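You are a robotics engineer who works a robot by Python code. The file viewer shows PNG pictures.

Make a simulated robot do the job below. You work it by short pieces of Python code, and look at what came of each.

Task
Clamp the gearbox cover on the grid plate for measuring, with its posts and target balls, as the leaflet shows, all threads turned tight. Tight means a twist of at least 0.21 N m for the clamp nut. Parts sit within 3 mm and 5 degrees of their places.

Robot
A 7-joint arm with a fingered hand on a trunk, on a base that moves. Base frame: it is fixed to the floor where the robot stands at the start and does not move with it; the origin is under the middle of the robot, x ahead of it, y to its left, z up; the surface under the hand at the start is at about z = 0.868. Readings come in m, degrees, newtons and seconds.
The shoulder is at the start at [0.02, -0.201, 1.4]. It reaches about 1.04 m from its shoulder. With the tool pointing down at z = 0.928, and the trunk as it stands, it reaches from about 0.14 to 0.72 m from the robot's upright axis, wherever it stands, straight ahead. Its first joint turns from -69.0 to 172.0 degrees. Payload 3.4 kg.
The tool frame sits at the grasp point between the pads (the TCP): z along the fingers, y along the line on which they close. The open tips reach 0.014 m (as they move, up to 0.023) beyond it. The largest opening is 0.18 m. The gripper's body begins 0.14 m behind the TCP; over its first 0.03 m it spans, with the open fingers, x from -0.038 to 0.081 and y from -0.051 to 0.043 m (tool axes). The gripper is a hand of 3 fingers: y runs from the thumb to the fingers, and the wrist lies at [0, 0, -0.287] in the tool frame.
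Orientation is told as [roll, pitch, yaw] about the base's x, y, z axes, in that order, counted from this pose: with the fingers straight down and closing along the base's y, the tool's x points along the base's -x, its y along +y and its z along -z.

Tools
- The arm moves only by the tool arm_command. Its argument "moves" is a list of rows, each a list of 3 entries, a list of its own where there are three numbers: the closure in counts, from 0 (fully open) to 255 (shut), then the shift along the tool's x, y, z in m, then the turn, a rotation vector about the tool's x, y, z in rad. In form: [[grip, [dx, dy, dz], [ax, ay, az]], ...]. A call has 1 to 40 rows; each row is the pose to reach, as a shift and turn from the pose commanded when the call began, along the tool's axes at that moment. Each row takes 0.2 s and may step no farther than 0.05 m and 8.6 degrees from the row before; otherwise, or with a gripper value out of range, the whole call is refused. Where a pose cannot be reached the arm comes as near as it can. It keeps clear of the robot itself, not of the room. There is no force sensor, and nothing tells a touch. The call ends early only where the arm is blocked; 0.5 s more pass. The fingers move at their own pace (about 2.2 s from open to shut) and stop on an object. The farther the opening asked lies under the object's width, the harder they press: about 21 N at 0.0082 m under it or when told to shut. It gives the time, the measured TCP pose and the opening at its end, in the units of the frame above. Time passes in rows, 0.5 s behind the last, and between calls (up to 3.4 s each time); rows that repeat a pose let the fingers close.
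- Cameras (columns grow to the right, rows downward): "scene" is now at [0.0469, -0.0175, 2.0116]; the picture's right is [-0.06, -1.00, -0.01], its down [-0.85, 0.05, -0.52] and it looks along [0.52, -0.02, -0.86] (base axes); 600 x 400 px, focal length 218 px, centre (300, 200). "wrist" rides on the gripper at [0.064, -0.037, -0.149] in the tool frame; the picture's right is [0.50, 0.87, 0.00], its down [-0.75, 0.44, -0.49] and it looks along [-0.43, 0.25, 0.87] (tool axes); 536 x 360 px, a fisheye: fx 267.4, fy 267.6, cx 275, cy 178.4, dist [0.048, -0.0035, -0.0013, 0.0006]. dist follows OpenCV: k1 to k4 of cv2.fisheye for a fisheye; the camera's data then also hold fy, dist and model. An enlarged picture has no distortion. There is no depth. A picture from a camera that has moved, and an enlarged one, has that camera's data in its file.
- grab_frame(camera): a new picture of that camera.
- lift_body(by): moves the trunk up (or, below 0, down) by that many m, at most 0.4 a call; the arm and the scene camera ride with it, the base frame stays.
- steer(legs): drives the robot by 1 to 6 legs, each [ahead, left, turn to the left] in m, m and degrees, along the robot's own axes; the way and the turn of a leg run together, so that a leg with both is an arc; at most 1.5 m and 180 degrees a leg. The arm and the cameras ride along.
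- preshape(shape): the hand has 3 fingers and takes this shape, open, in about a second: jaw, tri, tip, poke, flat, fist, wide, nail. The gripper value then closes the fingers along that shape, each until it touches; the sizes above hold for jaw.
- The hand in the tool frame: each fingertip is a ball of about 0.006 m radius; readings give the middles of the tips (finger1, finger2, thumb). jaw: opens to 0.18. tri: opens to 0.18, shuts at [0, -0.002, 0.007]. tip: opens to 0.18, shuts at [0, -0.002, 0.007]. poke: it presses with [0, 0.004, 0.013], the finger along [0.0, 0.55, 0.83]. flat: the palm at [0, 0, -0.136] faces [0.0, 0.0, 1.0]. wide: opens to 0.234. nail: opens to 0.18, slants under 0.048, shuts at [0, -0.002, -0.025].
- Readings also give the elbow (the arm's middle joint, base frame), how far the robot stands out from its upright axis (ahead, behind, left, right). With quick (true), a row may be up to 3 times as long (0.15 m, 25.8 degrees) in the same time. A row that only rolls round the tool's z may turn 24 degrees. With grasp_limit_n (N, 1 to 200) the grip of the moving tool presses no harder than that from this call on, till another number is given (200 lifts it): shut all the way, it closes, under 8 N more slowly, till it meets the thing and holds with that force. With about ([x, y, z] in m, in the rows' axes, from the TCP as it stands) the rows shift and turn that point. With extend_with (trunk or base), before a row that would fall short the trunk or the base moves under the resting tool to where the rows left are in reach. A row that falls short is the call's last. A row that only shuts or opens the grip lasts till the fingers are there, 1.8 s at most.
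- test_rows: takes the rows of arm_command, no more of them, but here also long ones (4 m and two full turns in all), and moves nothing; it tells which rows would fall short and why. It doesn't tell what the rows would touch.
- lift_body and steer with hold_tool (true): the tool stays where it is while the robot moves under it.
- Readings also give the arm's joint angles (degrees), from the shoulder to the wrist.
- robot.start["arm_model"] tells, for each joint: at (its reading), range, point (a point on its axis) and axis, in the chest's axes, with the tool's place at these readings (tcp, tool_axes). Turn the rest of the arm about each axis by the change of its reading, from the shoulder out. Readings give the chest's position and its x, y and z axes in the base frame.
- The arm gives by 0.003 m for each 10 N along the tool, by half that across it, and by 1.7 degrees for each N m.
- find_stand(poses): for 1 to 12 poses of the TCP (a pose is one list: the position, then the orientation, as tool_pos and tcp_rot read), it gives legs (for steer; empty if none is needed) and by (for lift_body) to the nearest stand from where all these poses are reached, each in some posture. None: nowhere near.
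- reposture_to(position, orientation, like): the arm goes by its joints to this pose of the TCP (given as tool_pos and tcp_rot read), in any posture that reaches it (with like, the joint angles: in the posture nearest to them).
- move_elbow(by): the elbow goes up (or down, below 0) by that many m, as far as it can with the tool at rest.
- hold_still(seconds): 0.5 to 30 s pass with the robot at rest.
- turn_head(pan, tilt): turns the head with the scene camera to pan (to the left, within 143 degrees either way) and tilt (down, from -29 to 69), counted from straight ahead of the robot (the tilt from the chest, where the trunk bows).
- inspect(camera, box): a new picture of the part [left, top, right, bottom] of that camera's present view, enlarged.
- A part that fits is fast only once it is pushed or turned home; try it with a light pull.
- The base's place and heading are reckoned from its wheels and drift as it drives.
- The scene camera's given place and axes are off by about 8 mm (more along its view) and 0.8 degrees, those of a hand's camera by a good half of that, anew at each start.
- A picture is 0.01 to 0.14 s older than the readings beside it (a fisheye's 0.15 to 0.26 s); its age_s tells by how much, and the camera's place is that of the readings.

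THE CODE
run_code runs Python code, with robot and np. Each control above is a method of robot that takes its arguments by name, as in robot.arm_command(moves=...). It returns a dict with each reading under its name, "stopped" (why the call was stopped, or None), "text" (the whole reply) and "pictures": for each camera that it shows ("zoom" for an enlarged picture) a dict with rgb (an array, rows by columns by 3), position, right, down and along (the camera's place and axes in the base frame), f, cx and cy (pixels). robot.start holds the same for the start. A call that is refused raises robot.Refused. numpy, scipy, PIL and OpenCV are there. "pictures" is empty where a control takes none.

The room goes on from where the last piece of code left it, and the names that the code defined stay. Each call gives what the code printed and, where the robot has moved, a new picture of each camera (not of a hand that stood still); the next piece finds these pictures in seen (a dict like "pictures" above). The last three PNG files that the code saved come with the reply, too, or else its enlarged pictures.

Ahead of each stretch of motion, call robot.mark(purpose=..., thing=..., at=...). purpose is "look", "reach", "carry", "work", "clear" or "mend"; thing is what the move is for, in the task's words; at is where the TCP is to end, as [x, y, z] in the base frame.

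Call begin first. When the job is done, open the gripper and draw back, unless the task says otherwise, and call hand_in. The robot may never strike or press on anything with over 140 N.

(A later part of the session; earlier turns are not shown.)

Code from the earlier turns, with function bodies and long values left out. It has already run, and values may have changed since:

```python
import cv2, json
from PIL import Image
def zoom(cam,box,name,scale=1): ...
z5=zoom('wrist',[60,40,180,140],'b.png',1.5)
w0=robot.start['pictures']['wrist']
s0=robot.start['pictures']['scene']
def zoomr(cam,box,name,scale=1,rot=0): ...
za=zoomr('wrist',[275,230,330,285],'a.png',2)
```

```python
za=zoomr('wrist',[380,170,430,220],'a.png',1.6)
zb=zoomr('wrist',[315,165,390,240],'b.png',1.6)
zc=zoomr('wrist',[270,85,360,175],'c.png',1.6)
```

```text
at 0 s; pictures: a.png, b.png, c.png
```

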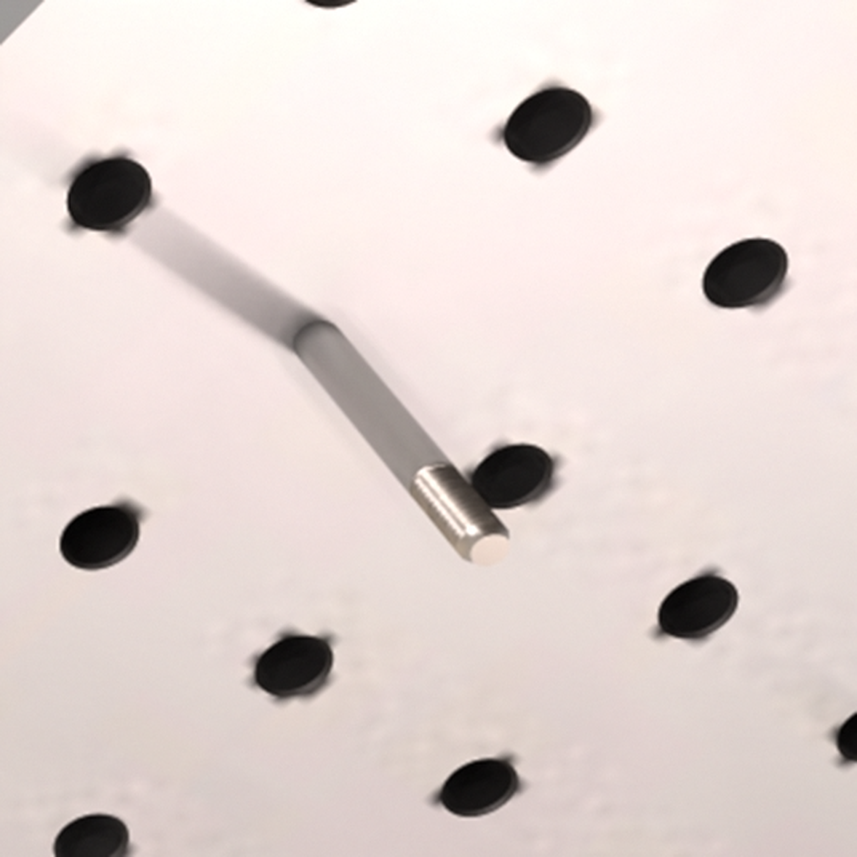

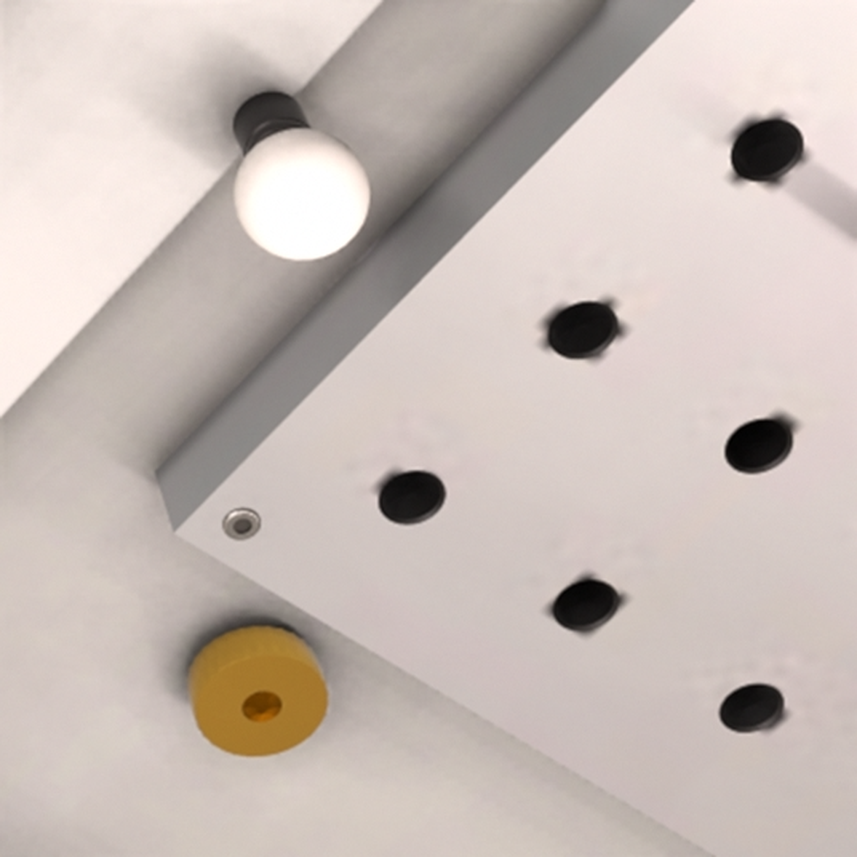

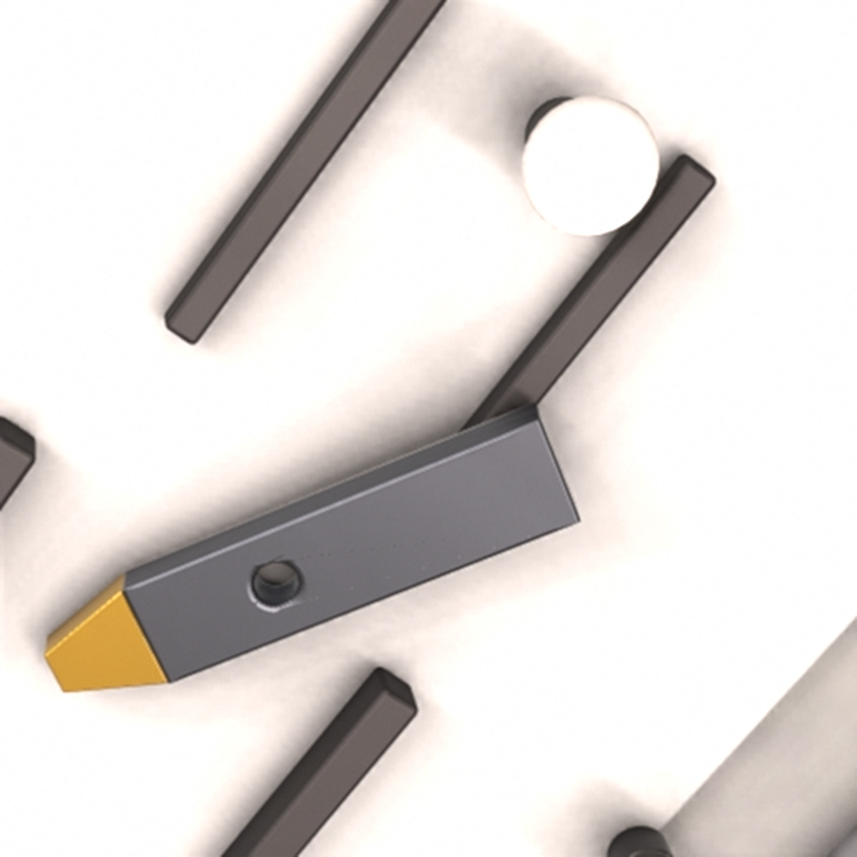

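```python
from scipy.spatial.transform import Rotation as Rot
from scipy.optimize import least_squares
np.set_printoptions(precision=4,suppress=True,linewidth=160)
def camR(p): 
    M=np.array([p['right'],p['down'],p['along']],float).T
    u,s,vt=np.linalg.svd(M); return u@vt
def ray_c(p,uv):
    uv=np.atleast_2d(np.array(uv,float))
    if p.get('model')=='fisheye':
        K=np.array([[p['f'],0,p['cx']],[0,p['fy'],p['cy']],[0,0,1]])
        xy=cv2.fisheye.undistortPoints(uv.reshape(-1,1,2),K,np.array(p['dist'],float)).reshape(-1,2)
    else:
        xy=(uv-[p['cx'],p['cy']])/p['f']
    d=np.c_[xy,np.ones(len(xy))]
    return d/np.linalg.norm(d,axis=1,keepdims=True)
def onz(p,uv,z):
    d=ray_c(p,uv)@camR(p).T; o=np.array(p['position'])
    return (o+d*((z-o[2])/d[:,2:3])).squeeze()
zA=zoom('scene',[198,185,298,252],'t.png');zB=zoom('scene',[198,222,298,289],'t.png');zC=zoom('scene',[270,212,370,279],'t.png')
zD=zoom('scene',[335,172,435,239],'t.png');zE=zoom('scene',[335,218,435,285],'t.png')
def h(u,v): return [u/2,v/2]
print('E1',onz(zC,h(230,172),0.888),'E7',onz(zC,h(876,177),0.888),'A1',onz(zC,h(212,603),0.888),'A7',onz(zC,h(916,610),0.888))
for n,p,uv,z in [('red far',zA,h(266,318),.868),('yel1',zA,h(808,155),.868),('yel2',zA,h(842,345),.868),('red2',zA,h(961,290),.868),
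  ('blue1',zB,h(256,405),.868),('blue2',zB,h(166,608),.868),('blue3',zB,h(464,600),.868),('blue4',zB,h(1145,665),.868),
  ('green1',zB,h(615,131),.888),('green3',zB,h(853,133),.888),('cover',zD,h(630,270),.88),('strap1',zD,h(945,660),.88),('strap2',zE,h(528,220),.88),
  ('nut1',zD,h(47,537),.88),('nut2',zE,h(785,611),.88),('ball1',zE,h(268,212),.87),('ball2',zE,h(573,458),.87),('ball3',zE,h(928,668),.87),
  ('tabFL',zB,h(10,677),.868),('tabF',zE,h(1100,750),.868)]:
    print(n,onz(p,uv,z))
import os; os.remove('t.png')
for k,v in robot.start['arm_model'].items(): print(k,v)
```

```text
E1 [0.5579 0.0216 0.888 ] E7 [ 0.5368 -0.2804  0.888 ] A1 [0.3567 0.0359 0.888 ] A7 [ 0.3355 -0.2651  0.888 ]
red far [0.688 0.429 0.868]
yel1 [0.7669 0.1614 0.868 ]
yel2 [0.655 0.142 0.868]
red2 [0.6824 0.083  0.868 ]
blue1 [0.419  0.3984 0.868 ]
blue2 [0.3325 0.4252 0.868 ]
blue3 [0.3282 0.298  0.868 ]
blue4 [0.284  0.0081 0.868 ]
green1 [0.5319 0.2421 0.888 ]
green3 [0.5242 0.1321 0.888 ]
cover [ 0.7369 -0.5883  0.88  ]
strap1 [ 0.5132 -0.6779  0.88  ]
strap2 [ 0.4712 -0.4693  0.88  ]
nut1 [ 0.6033 -0.2668  0.88  ]
nut2 [ 0.2906 -0.5348  0.88  ]
ball1 [ 0.4862 -0.3539  0.87  ]
ball2 [ 0.3636 -0.4658  0.87  ]
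ball3 [ 0.2658 -0.5926  0.87  ]
tabFL [0.3078 0.4869 0.868 ]
tabF [ 0.2293 -0.6543  0.868 ]
at [17.68, 101.49, -13.88, 92.63, -79.2, 93.48, 89.78]
range [[-66.0, 170.0], [-23.0, 147.0], [-147.0, 147.0], [2.0, 144.0], [-164.0, 164.0], [-115.0, 115.0], [-172.0, 172.0]]
point [[0.0181, -0.1168, 0.0014], [0.0181, -0.1917, 0.0019], [0.0111, -0.3047, 0.0245], [0.0267, -0.5698, 0.0797], [0.1397, -0.6016, 0.0933], [0.3809, -0.5358, 0.1078], [0.3811, -0.5365, 0.0528]]
axis [[0.0, -1.0, 0.0066], [-0.9524, -0.002, -0.305], [-0.0608, -0.9787, 0.1962], [-0.0617, 0.1999, 0.9779], [0.998, -0.0023, 0.0634], [0.0031, 0.9999, -0.0126], [0.0027, -0.0126, -0.9999]]
slides [False, False, False, False, False, False, False]
tcp [0.3817, -0.5394, -0.1794]
tool_axes [[-1.0, -0.0008, -0.0027], [-0.0007, 0.9999, -0.0126], [0.0027, -0.0126, -0.9999]]
at 0 s; pictures: 025_zoom.png, 026_zoom.png, 027_zoom.png
```

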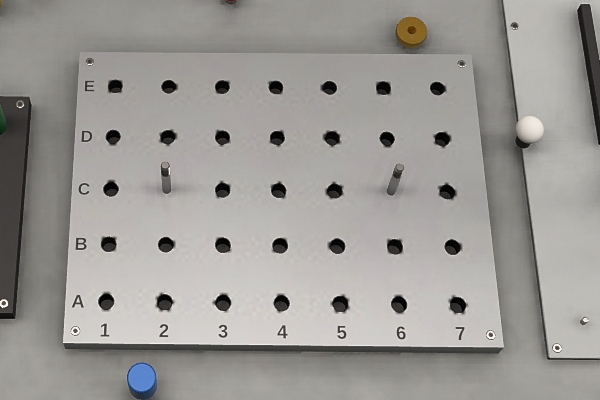

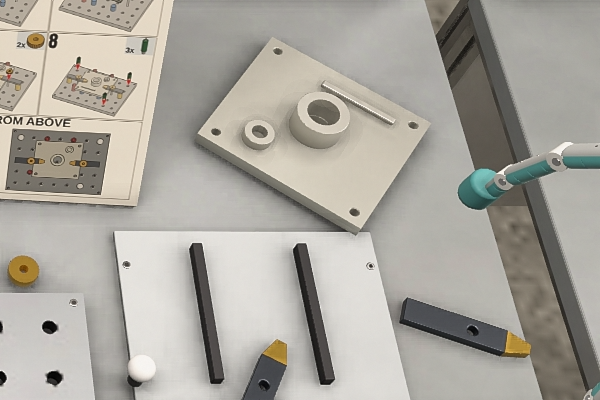

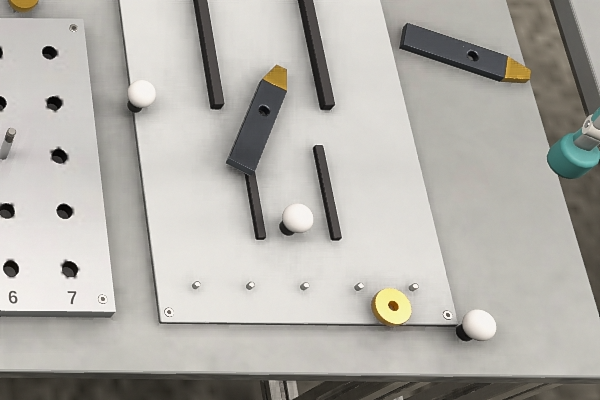

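```python
import time
lib=r'''
import numpy as np, cv2
from PIL import Image, ImageDraw
from scipy.spatial.transform import Rotation as Rot
from scipy.optimize import least_squares
from scipy.ndimage import map_coordinates, gaussian_filter
def T(R=np.eye(3),t=np.zeros(3)):
    M=np.eye(4);M[:3,:3]=R;M[:3,3]=t;return M
def inv(M): return T(M[:3,:3].T,-M[:3,:3].T@M[:3,3])
def ap(M,X): return np.asarray(X,float)@M[:3,:3].T+M[:3,3]
def ex(v): return T(Rot.from_rotvec(v[3:6]).as_matrix(),v[:3])
def lg(M): return np.r_[M[:3,3],Rot.from_matrix(M[:3,:3]).as_rotvec()]
def show6(M):
    v=lg(M); return np.round(np.r_[v[:3]*1000,np.degrees(v[3:])],2)
R0=np.diag([-1.,1,-1])
def Rrpy(rpy): return Rot.from_euler('xyz',rpy,degrees=True).as_matrix()@R0
def rpy_of(R): return Rot.from_matrix(R@R0).as_euler('xyz',degrees=True)
def Rz(d): return Rot.from_euler('z',d,degrees=True).as_matrix()
def toolT(r): return T(Rrpy(r['tcp_rot']),r['tool_pos'])
def camT(p): return T(camR(p),p['position'])
def projc(p,Xc):
    Xc=np.atleast_2d(Xc)
    if p.get('model')=='fisheye':
        r=np.hypot(Xc[:,0],Xc[:,1])+1e-12; th=np.arctan2(r,Xc[:,2]); k=p['dist']
        td=th*(1+k[0]*th**2+k[1]*th**4+k[2]*th**6+k[3]*th**8)
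        return np.c_[p['f']*td*Xc[:,0]/r+p['cx'],p['fy']*td*Xc[:,1]/r+p['cy']]
    return Xc[:,:2]/Xc[:,2:3]*p['f']+[p['cx'],p['cy']]
BASE={'wrist':{k:v for k,v in w0.items() if k!='rgb'},'scene':{k:v for k,v in s0.items() if k!='rgb'}}
SIZE={'wrist':(536,360),'scene':(600,400)}
def tile(cam,C,X,margin=4,minsize=40):
    """enlarged picture round the points X (given in the frame in which the camera has pose C)"""
    uv=projc(BASE[cam],ap(inv(C),np.atleast_2d(X)))
    lo=uv.min(0)-margin;hi=uv.max(0)+margin;c=(lo+hi)/2;s=np.maximum(hi-lo,minsize)
    if cam=='wrist': s[:]=s.max()
    W,H=SIZE[cam]
    if not(0<c[0]<W and 0<c[1]<H): return None
    s=np.minimum(s,[W,H]); lo=np.clip(c-s/2,0,[W,H]-s);hi=lo+s
    return robot.inspect(camera=cam,box=[int(np.floor(lo[0])),int(np.floor(lo[1])),int(min(W,np.ceil(hi[0]))),int(min(H,np.ceil(hi[1])))])['pictures']['zoom']
def P2(p,C,X): return projc(p,ap(inv(C),np.atleast_2d(X)))
def samp(img,uv):
    if img.ndim==2: return map_coordinates(img,[uv[...,1]-.5,uv[...,0]-.5],order=1,mode='nearest')
    return np.stack([samp(img[...,k],uv) for k in range(img.shape[2])],-1)
def edges(img,uv,n,rng,sign=0,sig=0.8,near=0):
    """search along normals n; returns offsets and strengths. sign>0: brighter outside"""
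    s=np.arange(-rng,rng+.01,0.25)
    from scipy.ndimage import gaussian_filter1d as g1
    t=np.c_[-n[:,1],n[:,0]]
    v=sum(samp(img,uv[:,None]+s[None,:,None]*n[:,None]+k*t[:,None]) for k in(-1,0,1))/3
    d=g1(v,sig*4,axis=1,order=1,mode='nearest')*4
    if d.ndim==3: d=np.linalg.norm(d,axis=2)
    elif sign: d=d*sign
    else: d=abs(d)
    dd=d*(np.exp(-.5*(s/near)**2) if near else 1)
    i=np.clip(dd.argmax(1),1,len(s)-2);k=np.arange(len(uv))
    for _ in range(6):
        i=np.clip(i+(d[k,i+1]>d[k,i])*1-((d[k,i-1]>d[k,i])&(d[k,i+1]<=d[k,i]))*1,1,len(s)-2)
    a,b,c=d[k,i-1],d[k,i],d[k,i+1]
    o=s[i]+.25*np.clip((a-c)/(2*(a-2*b+c)-1e-9),-1,1)
    b=np.where((i<=1)|(i>=len(s)-2),0,b)
    return o,b
def circ(c,r,n=48,R=np.eye(3),a0=0,a1=360):
    a=np.radians(np.linspace(a0,a1,n,endpoint=(a1-a0)<360)); return np.array(c)+(np.c_[np.cos(a),np.sin(a),0*a]*r)@R.T
def draw(p,C,curves,name=None,scale=1.6,col=(0,255,0)):
    im=Image.fromarray(p['rgb']).resize((int(p['rgb'].shape[1]*scale),int(p['rgb'].shape[0]*scale)),Image.LANCZOS);d=ImageDraw.Draw(im)
    for X in curves:
        for u,v in P2(p,C,X)*scale: d.rectangle([u-.6,v-.6,u+.2,v+.2],fill=col)
    if name: im.save(name)
    return im
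def mosaic(ims,name,cols=3,w=None):
    if w: ims=[i.resize((w,int(i.height*w/i.width)),Image.LANCZOS) for i in ims]
    W=max(i.width for i in ims);H=max(i.height for i in ims);rows=(len(ims)+cols-1)//cols
    M=Image.new('RGB',(W*min(cols,len(ims)),H*rows))
    for k,i in enumerate(ims): M.paste(i,((k%cols)*W,(k//cols)*H))
    M.save(name)
def hole(n): return np.array([.05*('ABCDE'.index(n[0])-2),.05*(4-int(n[1])),0.])
HOLES=[r+str(c) for r in 'ABCDE' for c in range(1,8) if r+str(c) not in('C2','C6')]
def onplane(p,C,uv,z):
    d=ray_c(p,uv)@C[:3,:3].T;o=C[:3,3]
    return (o+d*((z-o[2])/d[:,2:3])).squeeze()
def fit_hole(p,C,c,r=0.0065,rng=0.003):
    """dark round hole in the plane z=c[2]; returns centre, radius, rms, inlier share"""
    g=p.setdefault('gray',p['rgb'].astype(float).mean(2)); H,W=g.shape; c=np.array(c,float); r0=r
    uv=P2(p,C,circ(c,r+0.001,16))
    if uv.min()<1 or uv[:,0].max()>W-1 or uv[:,1].max()>H-1: return None
    for it in range(3):
        X=circ(c,r,72);uv=P2(p,C,X);n=P2(p,C,circ(c,r+.0001,72))-uv;k=np.linalg.norm(n,axis=1);n/=k[:,None]
        o,b=edges(g,uv,n,max(2.5,(rng if it==0 else 0.0012)/0.0001*k.mean()),sign=1)
        ok=b>max(3,0.6*np.percentile(b,75))
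        if ok.sum()<20: return None
        Q=onplane(p,C,uv+o[:,None]*n,c[2])[ok]
        s=least_squares(lambda x:(np.hypot(Q[:,0]-x[0],Q[:,1]-x[1])-x[2])*1e3,[c[0],c[1],r],loss='cauchy',f_scale=.15,x_scale=1e-3)
        c[:2]=s.x[:2];r=s.x[2]
    return c,r,np.median(abs(s.fun)),(abs(s.fun)<.3).sum()/72
'''
open('lib.py','w').write(lib); exec(lib)
B_P=T(Rz(-4.03),[0.4467,-0.1220,0.890])
Cs=inv(B_P)@camT(s0)
def grid_obs(cam,C,names,rng=0.003,group=2):
    obs=[];todo=list(names)
    while todo:
        n0=todo[0];h0=hole(n0)
        grp=[n for n in todo if abs(hole(n)-h0).max()<0.05*group-0.01 and hole(n)[1]<=h0[1]+1e-6]
        todo=[n for n in todo if n not in grp]
        uvb=projc(BASE[cam],ap(inv(C),[hole(n) for n in grp]));W,H=SIZE[cam]
        grp=[n for n,u in zip(grp,uvb) if 5<u[0]<W-5 and 5<u[1]<H-5]
        if not grp: continue
        p=tile(cam,C,np.vstack([circ(hole(n),0.011,8) for n in grp]),margin=2)
        if p is None: continue
        for n in grp:
            f=fit_hole(p,C,hole(n),rng=rng)
            if f is None: continue
            c,r,e,sh=f
            if sh<0.45 or abs(r-0.0065)>0.0007: continue
            d=ap(inv(C),c); obs.append((n,d/np.linalg.norm(d),r,sh))
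    return obs
def pnp(obs,C):
    X=np.array([hole(o[0]) for o in obs]);D=np.array([o[1] for o in obs])
    def res(v):
        Y=ap(inv(C@ex(v)),X);return (np.cross(D,Y)*1e3).ravel()
    s=least_squares(res,np.zeros(6),loss='soft_l1',f_scale=.15,x_scale=1e-3)
    return C@ex(s.x),np.linalg.norm(s.fun.reshape(-1,3),axis=1)
t0=time.time()
for it in range(2):
    obs=grid_obs('scene',Cs,HOLES,group=4); Cs,e=pnp(obs,Cs); print(len(obs),np.round(e,2),np.mean([o[2] for o in obs]))
obs_s0=obs
print(time.time()-t0, 'plate in base by scene cam',show6(camT(s0)@inv(Cs)))
Cw=inv(B_P)@camT(w0)
draw(w0,Cw,[circ(hole(n),.0065,12) for n in HOLES],'a.png',scale=2.5)
```

```text
33 [0.03 0.08 0.02 0.02 0.02 0.06 0.04 0.03 0.02 0.02 0.02 0.04 0.03 0.03 0.1  0.11 0.04 0.14 0.05 0.04 0.03 0.04 0.08 0.12 0.01 0.07 0.05 0.02 0.05 0.06 0.03
 0.05 0.03] 0.006933925423107864
33 [0.04 0.12 0.06 0.04 0.02 0.06 0.04 0.07 0.03 0.02 0.04 0.05 0.03 0.02 0.05 0.11 0.03 0.14 0.04 0.05 0.02 0.04 0.08 0.12 0.01 0.07 0.04 0.02 0.06 0.06 0.03
 0.05 0.02] 0.006902178930041442
6.863764762878418 plate in base by scene cam [ 444.42 -121.27  893.78   -0.41   -0.51   -4.1 ]
at 0 s; pictures: a.png
```

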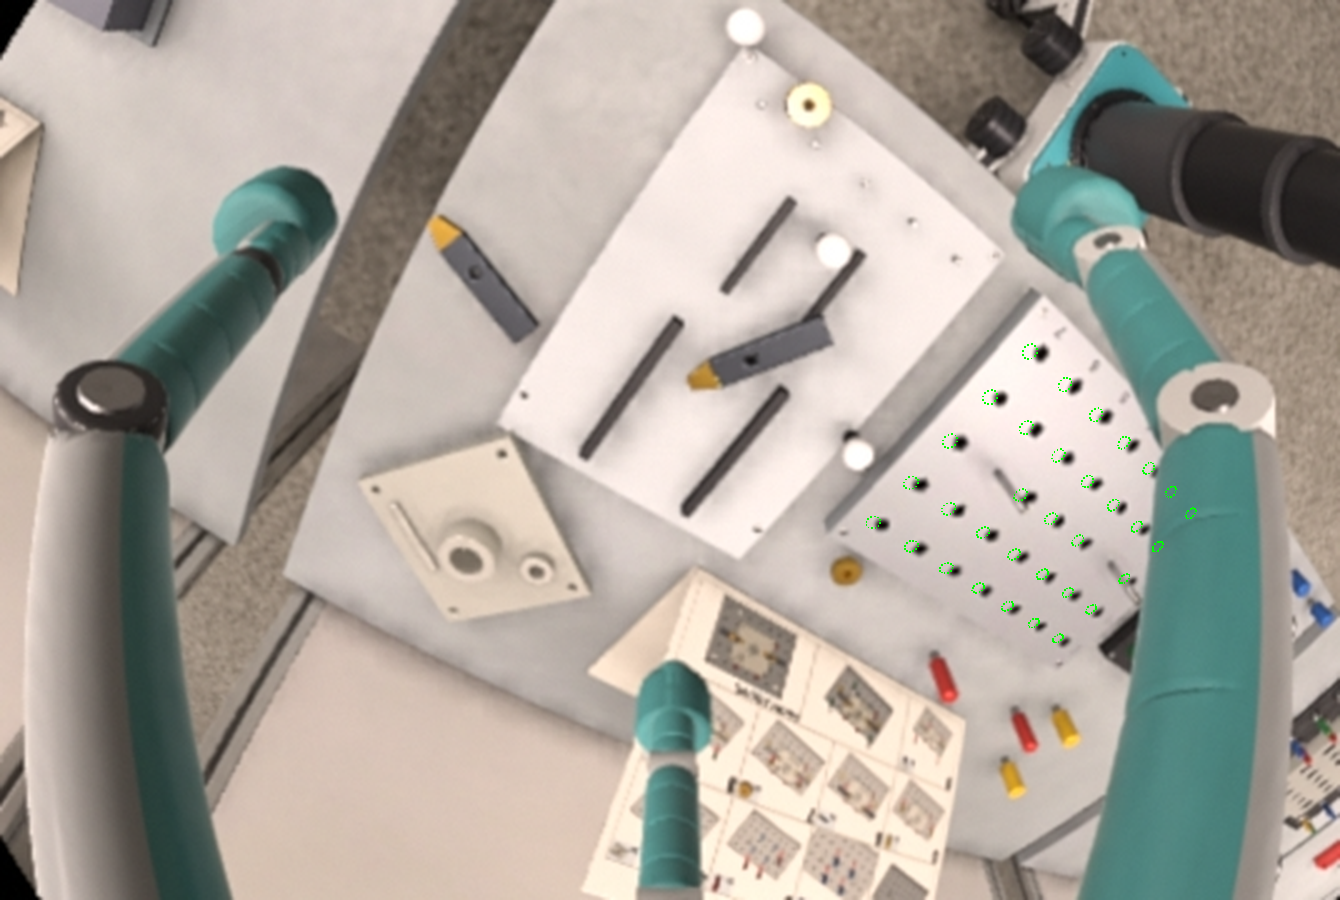

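```python
def coarse(cam,pic,C,names,rad=7):
    """shift the camera pose so that the predicted holes fall on dark blobs of the plain picture"""
    g=pic['rgb'].astype(float).mean(2); d=gaussian_filter(g,5)-gaussian_filter(g,1.2)
    X=np.array([hole(n) for n in names]);best=(-1e9,None)
    for dx in np.arange(-.022,.0221,.002):
        for dy in np.arange(-.022,.0221,.002):
            uv=projc(BASE[cam],ap(inv(C),X+[dx,dy,0])); s=np.clip(samp(d,uv),-20,120).sum()
            if s>best[0]: best=(s,np.array([dx,dy,0]))
    return T(t=-best[1])@C,best
Cw=inv(B_P)@camT(w0)
Cw,b=coarse('wrist',w0,Cw,HOLES);print(b)
vis=[n for n in HOLES if n not in('A2','A1','B1','C1','A3','C5')]
for it in range(3):
    obs=grid_obs('wrist',Cw,vis,rng=0.005 if it==0 else .002,group=2); Cw,e=pnp(obs,Cw); print(len(obs),np.round(e,2),np.mean([o[2] for o in obs]))
obs_w0=obs
print('plate in base by wrist cam',show6(camT(w0)@inv(Cw)))
print('wrist nominal in tool',show6(inv(toolT(robot.start))@camT(w0)))
p=tile('wrist',Cw,np.vstack([circ(hole(n),0.011,8) for n in ['D7','E6']]),margin=2)
draw(p,Cw,[circ(hole(n),.0069,24) for n in HOLES],'a.png',scale=2)
```

```text
(np.float64(2808.5830474442505), array([-0.002,  0.01 ,  0.   ]))
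27 [0.02 0.01 0.01 0.02 0.   0.01 0.03 0.03 0.03 0.01 0.01 0.   0.02 0.03 0.02 0.03 0.02 0.02 0.01 0.03 0.01 0.03 0.01 0.02 0.02 0.01 0.03] 0.00699071443247914
27 [0.03 0.01 0.01 0.02 0.01 0.01 0.02 0.04 0.03 0.   0.   0.   0.02 0.03 0.02 0.02 0.01 0.01 0.01 0.02 0.01 0.   0.01 0.02 0.02 0.01 0.02] 0.006899479308052998
27 [0.03 0.01 0.01 0.02 0.01 0.01 0.02 0.03 0.03 0.   0.   0.   0.02 0.02 0.01 0.02 0.01 0.01 0.02 0.02 0.   0.   0.02 0.02 0.02 0.01 0.02] 0.006900599990121775
plate in base by wrist cam [ 443.1  -116.46  895.92   -0.05   -0.29   -4.39]
wrist nominal in tool [  63.63  -39.19 -149.19  -26.7   -15.51   58.6 ]
at 0 s; pictures: a.png
```

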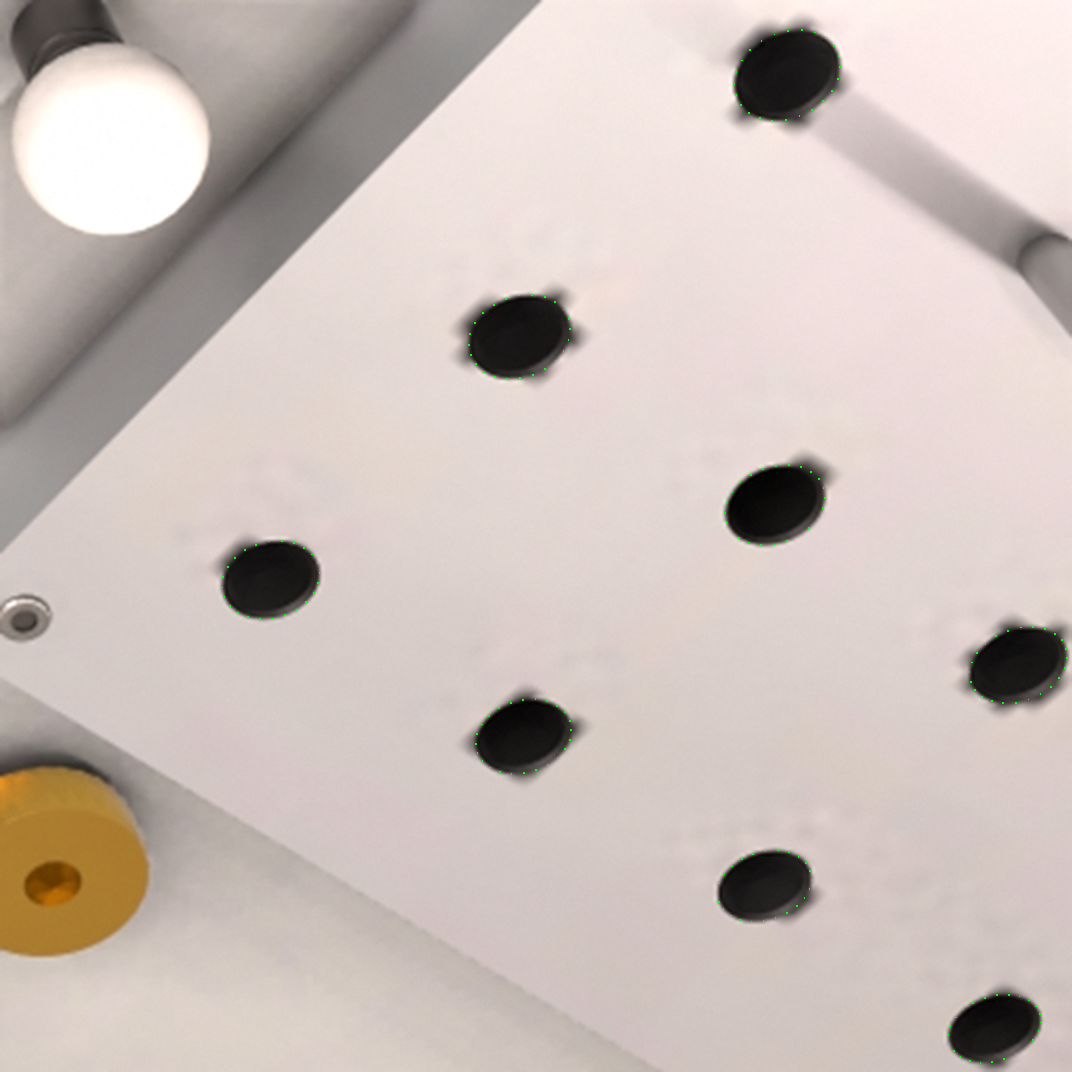

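```python
lib2=r'''
from scipy.spatial import ConvexHull
def rev(xy,prof,n=90):
    return np.vstack([circ([xy[0],xy[1],z],r,n) for r,z in prof])
def contour(uv,step=3):
    h=uv[ConvexHull(uv).vertices];h=np.vstack([h,h[:1]]);L=np.r_[0,np.cumsum(np.linalg.norm(np.diff(h,axis=0),axis=1))]
    s=np.arange(0.01,L[-1],step);i=np.searchsorted(L,s)-1
    t=(h[i+1]-h[i])/(L[i+1]-L[i])[:,None];q=h[i]+t*(s-L[i])[:,None];n=np.c_[t[:,1],-t[:,0]]
    n*=np.sign(((q-h.mean(0))*n).sum(1))[:,None]
    return q,n
def chan(p,kind):
    if kind not in p:
        a=p['rgb'].astype(float);m=a.sum(2)+30
        p[kind]={'col':lambda:a,'gray':lambda:a.mean(2),'dark':lambda:-a.mean(2),
          'blue':lambda:-300*(a[...,2]-a[...,0])/m,'red':lambda:-300*(a[...,0]-a[...,1])/m,
          'yellow':lambda:-300*(a[...,0]-a[...,2])/m,'green':lambda:-300*(a[...,1]-a[...,0])/m}[kind]()
    return p[kind]
def fit_shapes(views,x0,shapes,free=None,rngs=(3,1.5,.8,.6),prior=None,verbose=True,thr=2.5):
    """views: [(tile,C)]; shapes(x)-> list of (convex point set, channel, optional keep(q,n,p,C))"""
    x=np.array(x0,float);free=list(range(len(x))) if free is None else list(free)
    for rg in rngs:
        data=[]
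        for p,C in views:
            H,W=p['rgb'].shape[:2]
            for k,sh in enumerate(shapes(x)):
                X,kind=sh[:2];Xc=ap(inv(C),X);mmpx=np.linalg.norm(Xc.mean(0))*1e3/p['f']*(Xc.mean(0)[2]/np.linalg.norm(Xc.mean(0)))**1.5
                q,n=contour(projc(p,Xc),step=max(1.5,0.5/mmpx))
                ok=(q[:,0]>4)&(q[:,1]>4)&(q[:,0]<W-4)&(q[:,1]<H-4)
                if len(sh)>2 and sh[2] is not None: ok&=sh[2](q,n,p,C)
                if 'mask' in p: ok&=samp(p['mask'].astype(float),q)<0.01
                q,n=q[ok],n[ok]
                if len(q)<4: continue
                o,b=edges(chan(p,kind),q,n,max(2.5,rg/mmpx),sign=1,sig=max(.8,min(2,0.15/mmpx)))
                ok=b>max(thr,0.2*np.percentile(b,75))
                if ok.sum(): data.append((p,inv(C),k,(q+o[:,None]*n)[ok],n[ok],mmpx))
        def res(y,split=False):
            z=x.copy();z[free]=y;S=shapes(z)
            out=[((projc(p,ap(Ci,S[k][0]))@n.T).max(0)-(q*n).sum(1))*m for p,Ci,k,q,n,m in data]
            if split: return out
            if prior is not None: out.append(np.atleast_1d(prior(z)))
            return np.concatenate(out)
        s=least_squares(res,x[free],loss='cauchy',f_scale=max(.1,rg/6),x_scale=1e-3,diff_step=None,jac='3-point');x[free]=s.x
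    if verbose: print(' fit',np.round(x*1e3,2),[(len(r),round(float(np.median(abs(r))),2)) for r in res(x[free],True)])
    return x
def outline(p,C,sets,scale=1,col=(0,255,0),name=None):
    im=Image.fromarray(p['rgb']).resize((int(p['rgb'].shape[1]*scale),int(p['rgb'].shape[0]*scale)),Image.LANCZOS);d=ImageDraw.Draw(im)
    for X in sets:
        if isinstance(X,tuple): X=X[0]
        for u,v in contour(P2(p,C,X),6/scale)[0]*scale: d.point([int(u),int(v)],fill=col);d.point([int(u)+1,int(v)],fill=col)
    if name: im.save(name)
    return im
def tri(rays):
    A=np.zeros((3,3));b=np.zeros(3)
    for p,C,uv in rays:
        d=C[:3,:3]@ray_c(p,uv)[0];M=np.eye(3)-np.outer(d,d);A+=M;b+=M@C[:3,3]
    X=np.linalg.solve(A,b)
    return X,[round(float(np.linalg.norm(np.cross(C[:3,:3]@ray_c(p,uv)[0],X-C[:3,3]))*1e3),2) for p,C,uv in rays]
def crop(p,C,X,m=15):
    uv=P2(p,C,X);H,W=p['rgb'].shape[:2];c=(uv.min(0)+uv.max(0))/2;s=(uv.max(0)-uv.min(0)).max()/2+m
    lo=np.clip(c-s,0,[W,H]).astype(int);hi=np.clip(c+s,0,[W,H]).astype(int)
    q={k:p[k] for k in('f','cx','cy')};q['rgb']=p['rgb'][lo[1]:hi[1],lo[0]:hi[0]].copy();q['cx']-=lo[0];q['cy']-=lo[1];return q
'''
open('lib2.py','w').write(lib2); exec(lib2)
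ZT=-0.024
zF=zoom('scene',[270,180,370,247],'t.png');os.remove('t.png')
init={}
for n,p,uv in [('red_far',zA,h(266,318)),('yel1',zA,h(808,155)),('yel2',zA,h(842,345)),('red2',zA,h(961,290)),
  ('blue1',zB,h(258,408)),('blue2',zB,h(168,612)),('blue3',zB,h(466,604)),('blue4',zB,h(1145,668)),('red1',zC,h(461,-3))]:
    init[n]=onplane(p,Cs,uv,ZT);print(n,init[n])
ims=[];TL={}
for n in ['red1','red2','yel2','blue1','blue3','blue4']:
    X=rev(init[n],[(.02,ZT),(.02,ZT+.07)],8)
    for cam,C in(('scene',Cs),('wrist',Cw)):
        p=tile(cam,C,X,margin=2,minsize=30)
        if p is not None:
            TL[n,cam]=p; ims.append(Image.fromarray(crop(p,C,X,0)['rgb']).resize((350,350),Image.LANCZOS))
mosaic(ims,'a.png',cols=4)
```

```text
red_far [ 0.2035  0.5666 -0.024 ]
yel1 [ 0.2998  0.3047 -0.024 ]
yel2 [ 0.1902  0.2775 -0.024 ]
red2 [ 0.2213  0.2206 -0.024 ]
blue1 [-0.0634  0.5164 -0.024 ]
blue2 [-0.1518  0.5374 -0.024 ]
blue3 [-0.1472  0.4097 -0.024 ]
blue4 [-0.1706  0.1178 -0.024 ]
red1 [ 0.2058  0.0412 -0.024 ]
at 0 s; pictures: a.png
```

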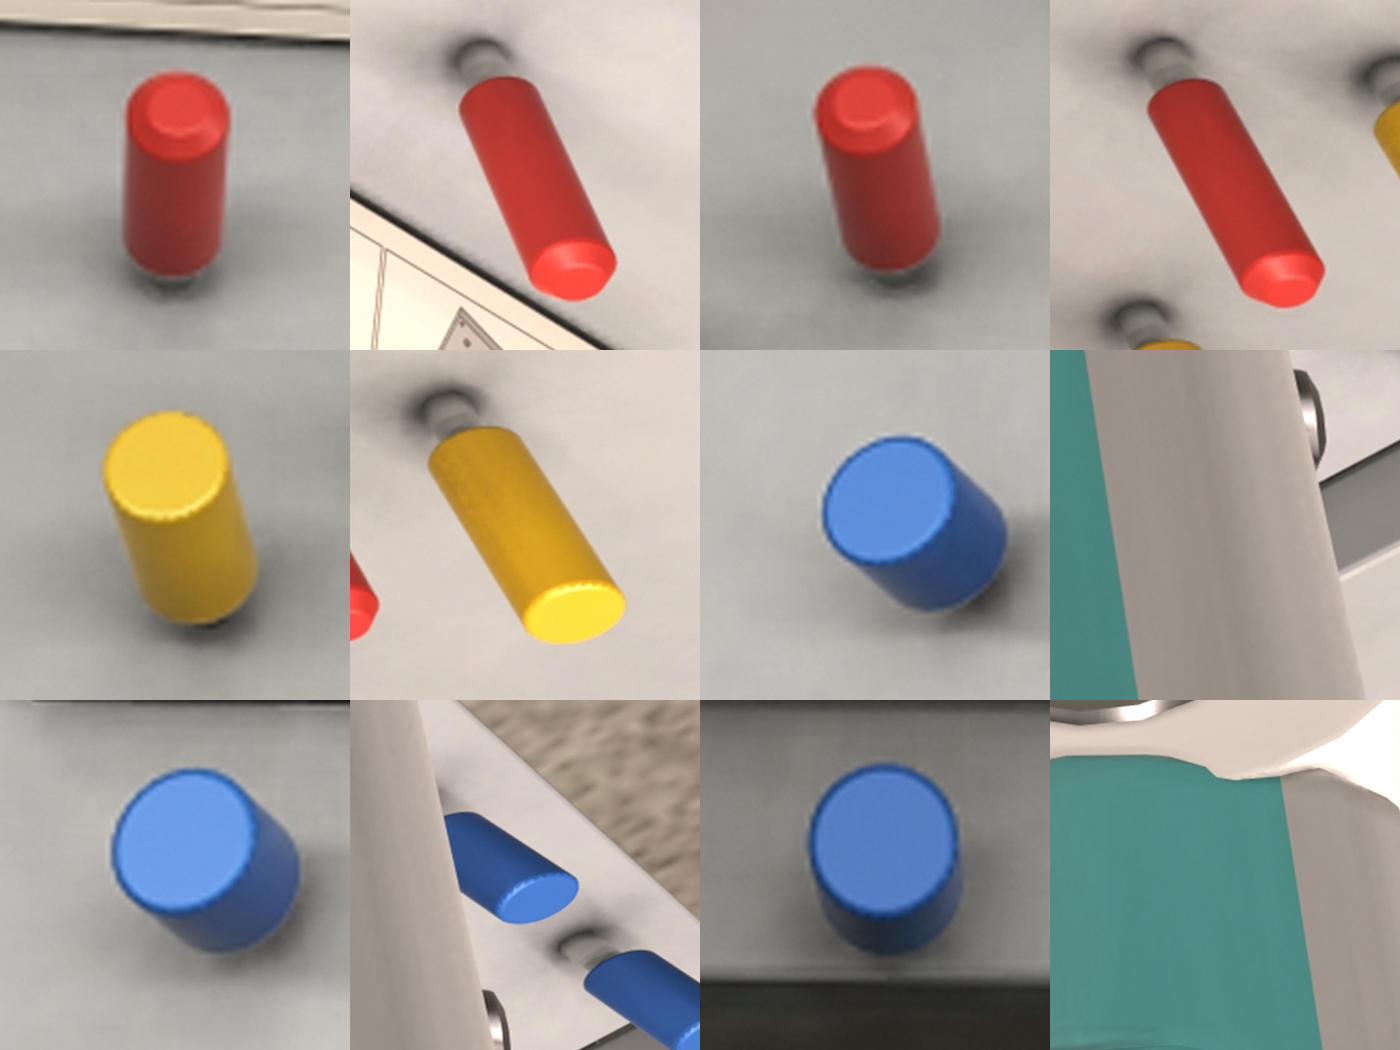

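```python
def post_shape(kind,ch):
    def f(x): # x,y,r,z0,z1
        return [(rev(x[:2],[(x[2],x[3]),(x[2],x[4]-ch[1]),(x[2]-ch[0],x[4])],48),kind)]
    return f
CH={'red':(.003,.003),'yellow':(.0007,.0007),'blue':(.0007,.0007),'green':(.0007,.0007)}
ims=[];FIT={}
for n,kind,r,z1 in [('red1','red',.009,.04),('red2','red',.009,.04),('yel2','yellow',.011,.035),('yel1','yellow',.011,.035)]:
    for cam,C in(('scene',Cs),('wrist',Cw)):
        if (n,cam) not in TL: TL[n,cam]=tile(cam,C,rev(init[n],[(.02,ZT),(.02,ZT+.07)],8),margin=2,minsize=30)
    V=[(TL[n,'scene'],Cs),(TL[n,'wrist'],Cw)]
    sh=post_shape(kind,CH[kind]);x=fit_shapes(V,[*init[n][:2],r,-.010,z1],sh,rngs=(7,5,3,1.5,.8,.6));FIT[n]=x
    for p,C in V: 
        q=crop(p,C,rev(x[:2],[(.015,ZT),(.015,x[4])],8),5);ims.append(outline(q,C,sh(x),scale=350/q['rgb'].shape[1]))
# plate corner thickness, other points
mosaic(ims,'a.png',cols=4)
x=FIT['red1'];p=tile('wrist',Cw,rev(x[:2],[(.012,ZT),(.012,0)],8),minsize=20,margin=1);pp=p
draw(p,Cw,[circ([x[0],x[1],z],.006,60) for z in(-.020,-.024,-.028)],'b.png',scale=2)
```

```text
fit [203.38  40.91   9.55  -6.93  44.13] [(154, 0.06), (255, 0.03)]
 fit [219.75 219.74   9.55  -6.92  44.13] [(155, 0.06), (269, 0.03)]
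 fit [190.26 276.45  11.64  -7.09  37.  ] [(167, 0.12), (273, 0.03)]
 fit [299.17 303.77  11.61  -7.09  36.97] [(166, 0.11), (274, 0.03)]
at 0 s; pictures: a.png, b.png
```

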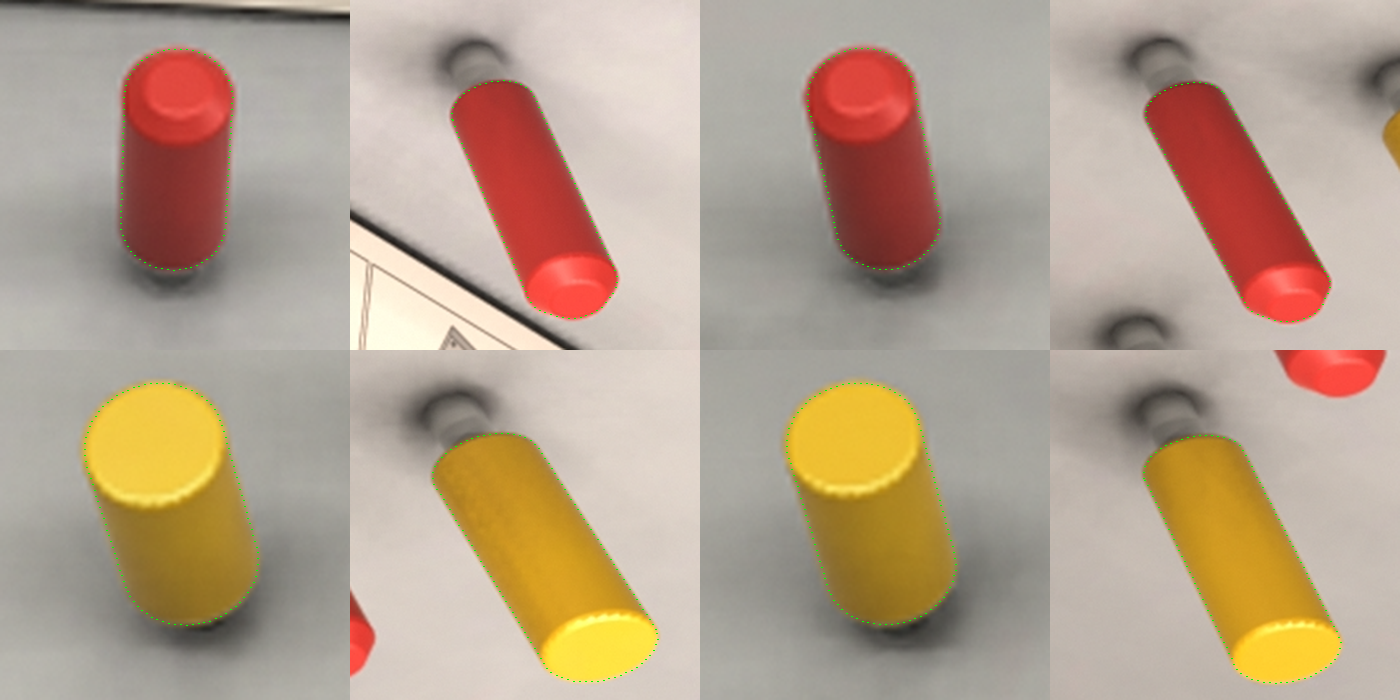

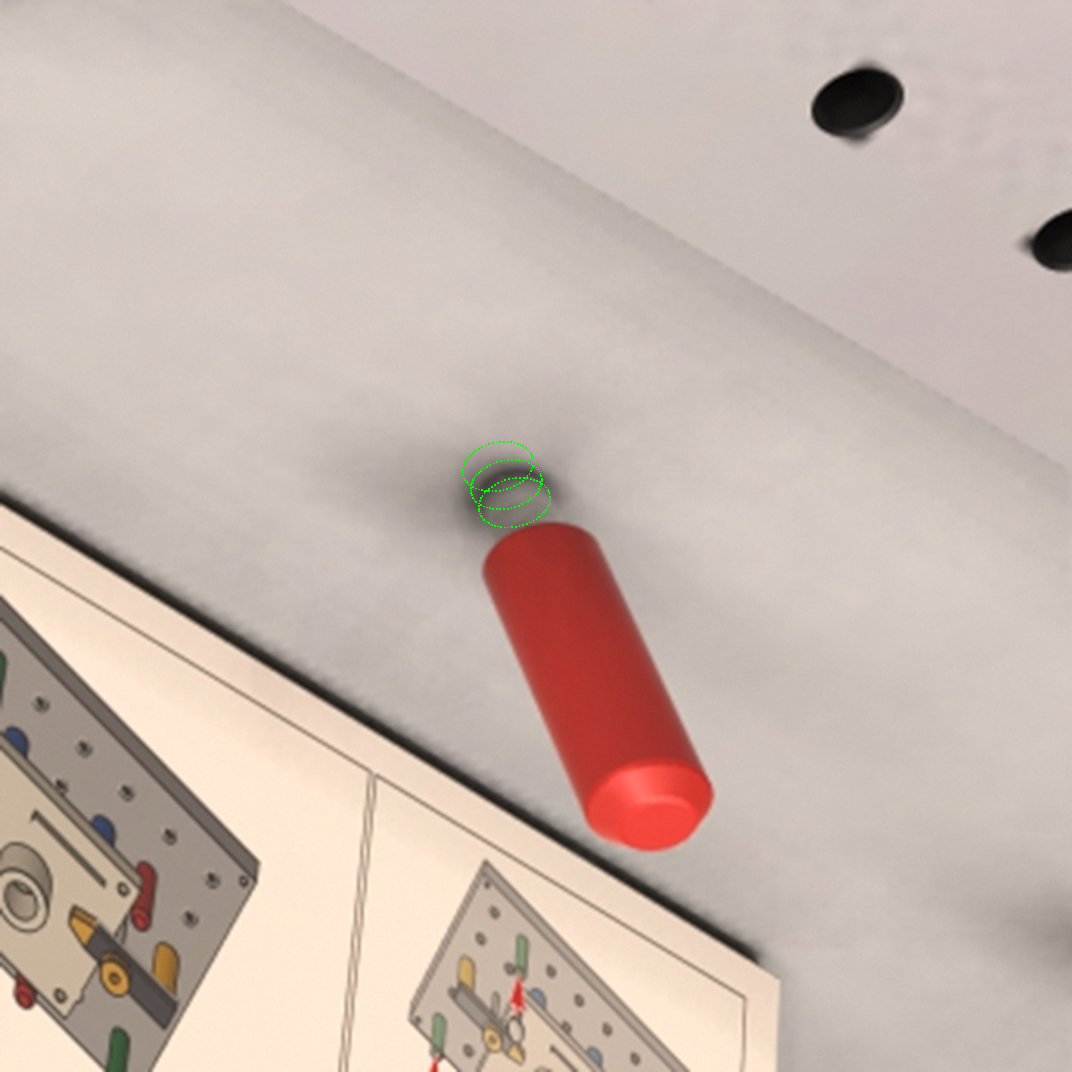

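```python
ims=[]
def both(n,X,margin=2,minsize=30):
    V=[]
    for cam,C in(('scene',Cs),('wrist',Cw)):
        TL[n,cam]=tile(cam,C,X,margin=margin,minsize=minsize)
        if TL[n,cam] is not None: V.append((TL[n,cam],C))
    return V
def shw(V,sets,X,size=350):
    for p,C in V:
        q=crop(p,C,X,5);ims.append(outline(q,C,sets,scale=size/q['rgb'].shape[1]))
sh=post_shape('blue',CH['blue'])
V=[(TL['blue3','scene'],Cs),(TL['blue3','wrist'],Cw)]
x=fit_shapes(V,[*init['blue3'][:2],.0135,-.007,.023],sh,free=[0,1,2,4],rngs=(5,3,1.5,.8,.6));FIT['blue3']=x
shw(V,sh(x),rev(x[:2],[(.018,ZT),(.018,x[4])],8))
for n in['blue1','blue2','blue4']:
    V=both(n,rev(init[n],[(.02,ZT),(.02,ZT+.07)],8))[:1]
    x=fit_shapes(V,[*init[n][:2],*FIT['blue3'][2:]],sh,free=[0,1,2],rngs=(5,3,1.5,.8,.6));FIT[n]=x
    shw(V,sh(x),rev(x[:2],[(.018,ZT),(.018,x[4])],8))
n='red_far';V=both(n,rev(init[n],[(.02,ZT),(.02,ZT+.07)],8))[:1];sh=post_shape('red',CH['red'])
x=fit_shapes(V,[*init[n][:2],*FIT['red1'][2:]],sh,free=[0,1],rngs=(5,3,1.5,.8,.6));FIT[n]=x
shw(V,sh(x),rev(x[:2],[(.018,ZT),(.018,x[4])],8))
# rack holes, to get the rack's height from its grid
for uv in [(497,131),(473,277),(447,433),(595,278),(718,279),(840,280),(573,434),(700,435),(826,436)]:
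    print(onplane(zB,Cs,h(*uv),0.0),onplane(zB,Cs,h(*uv),-0.005))
sh=post_shape('green',CH['green'])
for n,uv in[('green1',(615,131)),('green2',(734,132)),('green3',(853,133))]:
    c=onplane(zB,Cs,h(*uv),0.0);V=both(n,rev(c,[(.02,0),(.02,.07)],8))[:1]
    x=fit_shapes(V,[*c[:2],.009,0,.05],sh,free=[0,1,2,4],rngs=(5,3,1.5,.8,.6));FIT[n]=x
    shw(V,sh(x),rev(x[:2],[(.018,0),(.018,x[4]+.01)],8))
mosaic(ims,'a.png',cols=4)
```

```text
fit [-143.66  406.81   11.68   -7.     22.9 ] [(150, 0.06), (167, 0.05)]
 fit [-61.51 511.59  11.67  -7.    22.9 ] [(165, 0.05)]
 fit [-147.33  532.26   11.68   -7.     22.9 ] [(170, 0.05)]
 fit [-166.92  116.98   11.8    -7.     22.9 ] [(146, 0.03)]
 fit [201.63 564.64   9.55  -6.93  44.13] [(168, 0.06)]
[0.0593 0.4223 0.    ] [ 0.0613  0.4239 -0.005 ]
[-0.0104  0.4223  0.    ] [-0.0087  0.4239 -0.005 ]
[-0.0805  0.4224  0.    ] [-0.0791  0.424  -0.005 ]
[-0.0104  0.3674  0.    ] [-0.0087  0.3688 -0.005 ]
[-0.0104  0.3122  0.    ] [-0.0087  0.3133 -0.005 ]
[-0.0105  0.2576  0.    ] [-0.0087  0.2584 -0.005 ]
[-0.0805  0.3675  0.    ] [-0.0791  0.3688 -0.005 ]
[-0.0804  0.3122  0.    ] [-0.079   0.3133 -0.005 ]
[-0.0803  0.2575  0.    ] [-0.0789  0.2583 -0.005 ]
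 fit [ 59.49 367.17   8.7    0.    50.31] [(155, 0.06)]
 fit [ 59.52 312.25   8.75   0.    50.1 ] [(152, 0.05)]
 fit [ 59.61 257.29   8.86   0.    49.67] [(150, 0.06)]
at 0 s; pictures: a.png
```

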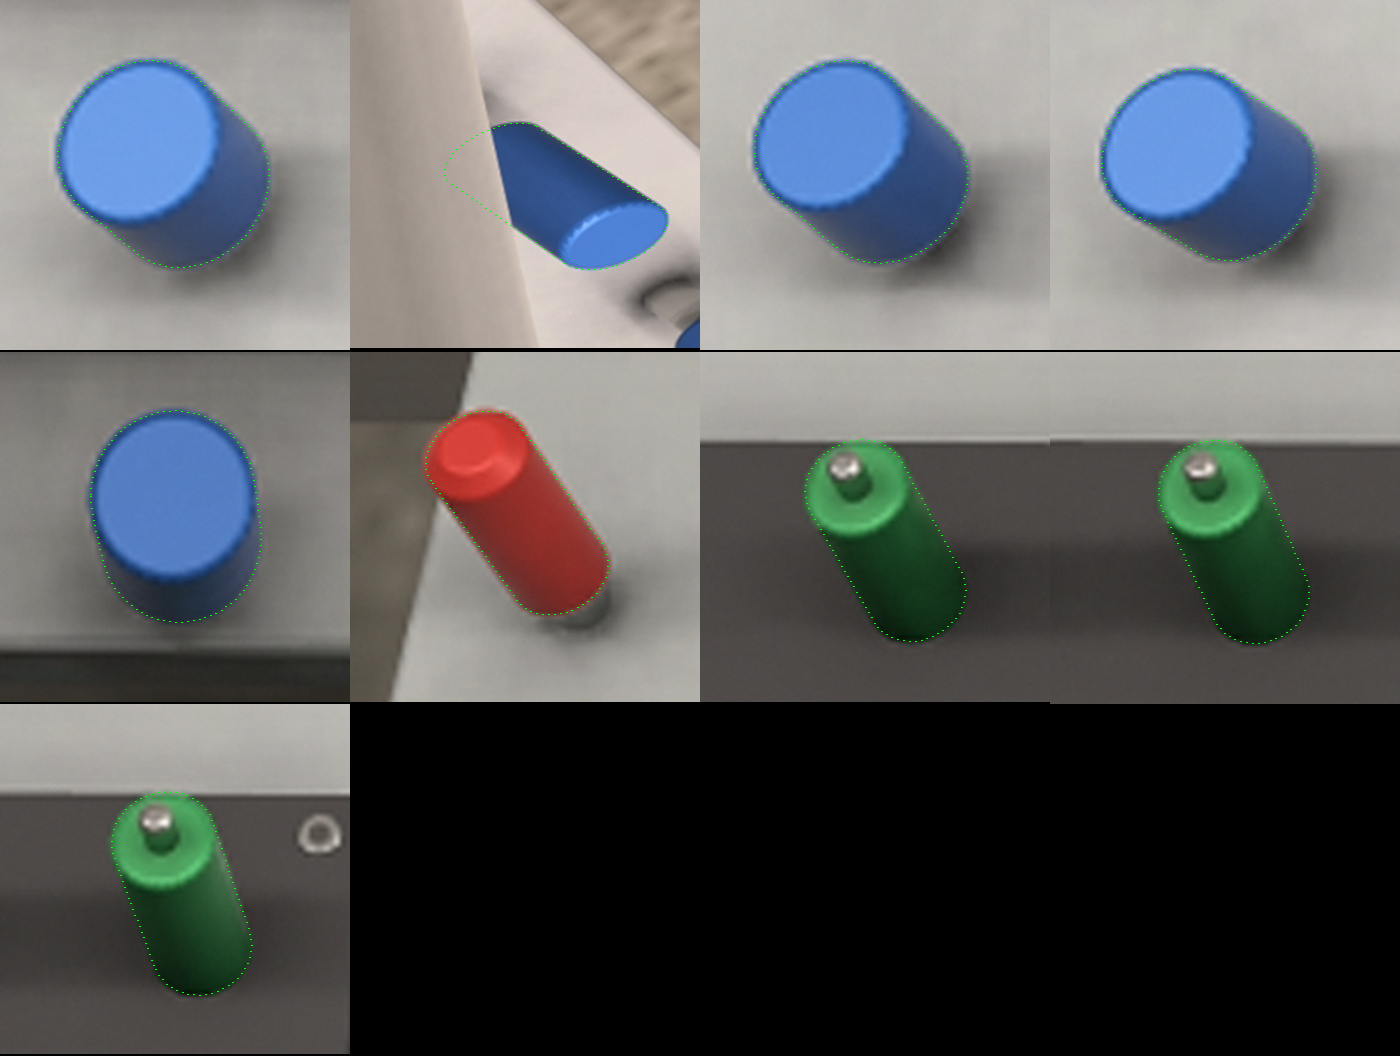

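```python
ims=[]
for n,p,uv,z in [('cover',zD,h(630,272),-.010),('strap1',zD,h(930,658),-.012),('strap2',zE,h(520,240),-.01),
  ('nut1',zD,h(47,537),-.012),('nut2',zE,h(785,611),-.008),('ball1',zE,h(268,212),-.02),('ball2',zE,h(573,458),-.02),('ball3',zE,h(928,668),-.023)]:
    init[n]=onplane(p,Cs,uv,z);print(n,init[n])
for n in['ball1','ball2','ball3','nut1','nut2']:
    X=rev(init[n],[(.02,-.024),(.02,.025 if 'ball' in n else -.005)],8)
    shw(both(n,X,minsize=25),[],X)
X=rev(hole('C6'),[(.008,0),(.008,.075)],8);shw(both('stud6',X,minsize=25),[],X)
mosaic(ims,'a.png',cols=4)
ims=[]
for n in['strap1','strap2']:
    X=rev(init[n],[(.065,-.024),(.065,-.005)],8)
    shw(both(n,X,minsize=25),[],X,700)
mosaic(ims,'b.png',cols=2)
ims=[]
n='cover';X=rev(init[n],[(.115,-.024),(.115,-.005)],16)
shw(both(n,X,minsize=25),[],X,750)
mosaic(ims,'c.png',cols=2)
```

```text
cover [ 0.3176 -0.4402 -0.01  ]
strap1 [ 0.1063 -0.54   -0.012 ]
strap2 [ 0.0392 -0.3375 -0.01  ]
nut1 [ 0.1667 -0.1329 -0.012 ]
nut2 [-0.1258 -0.4201 -0.008 ]
ball1 [ 0.0558 -0.2274 -0.02  ]
ball2 [-0.0579 -0.3472 -0.02  ]
ball3 [-0.1453 -0.4814 -0.023 ]
at 0 s; pictures: a.png, b.png, c.png
```

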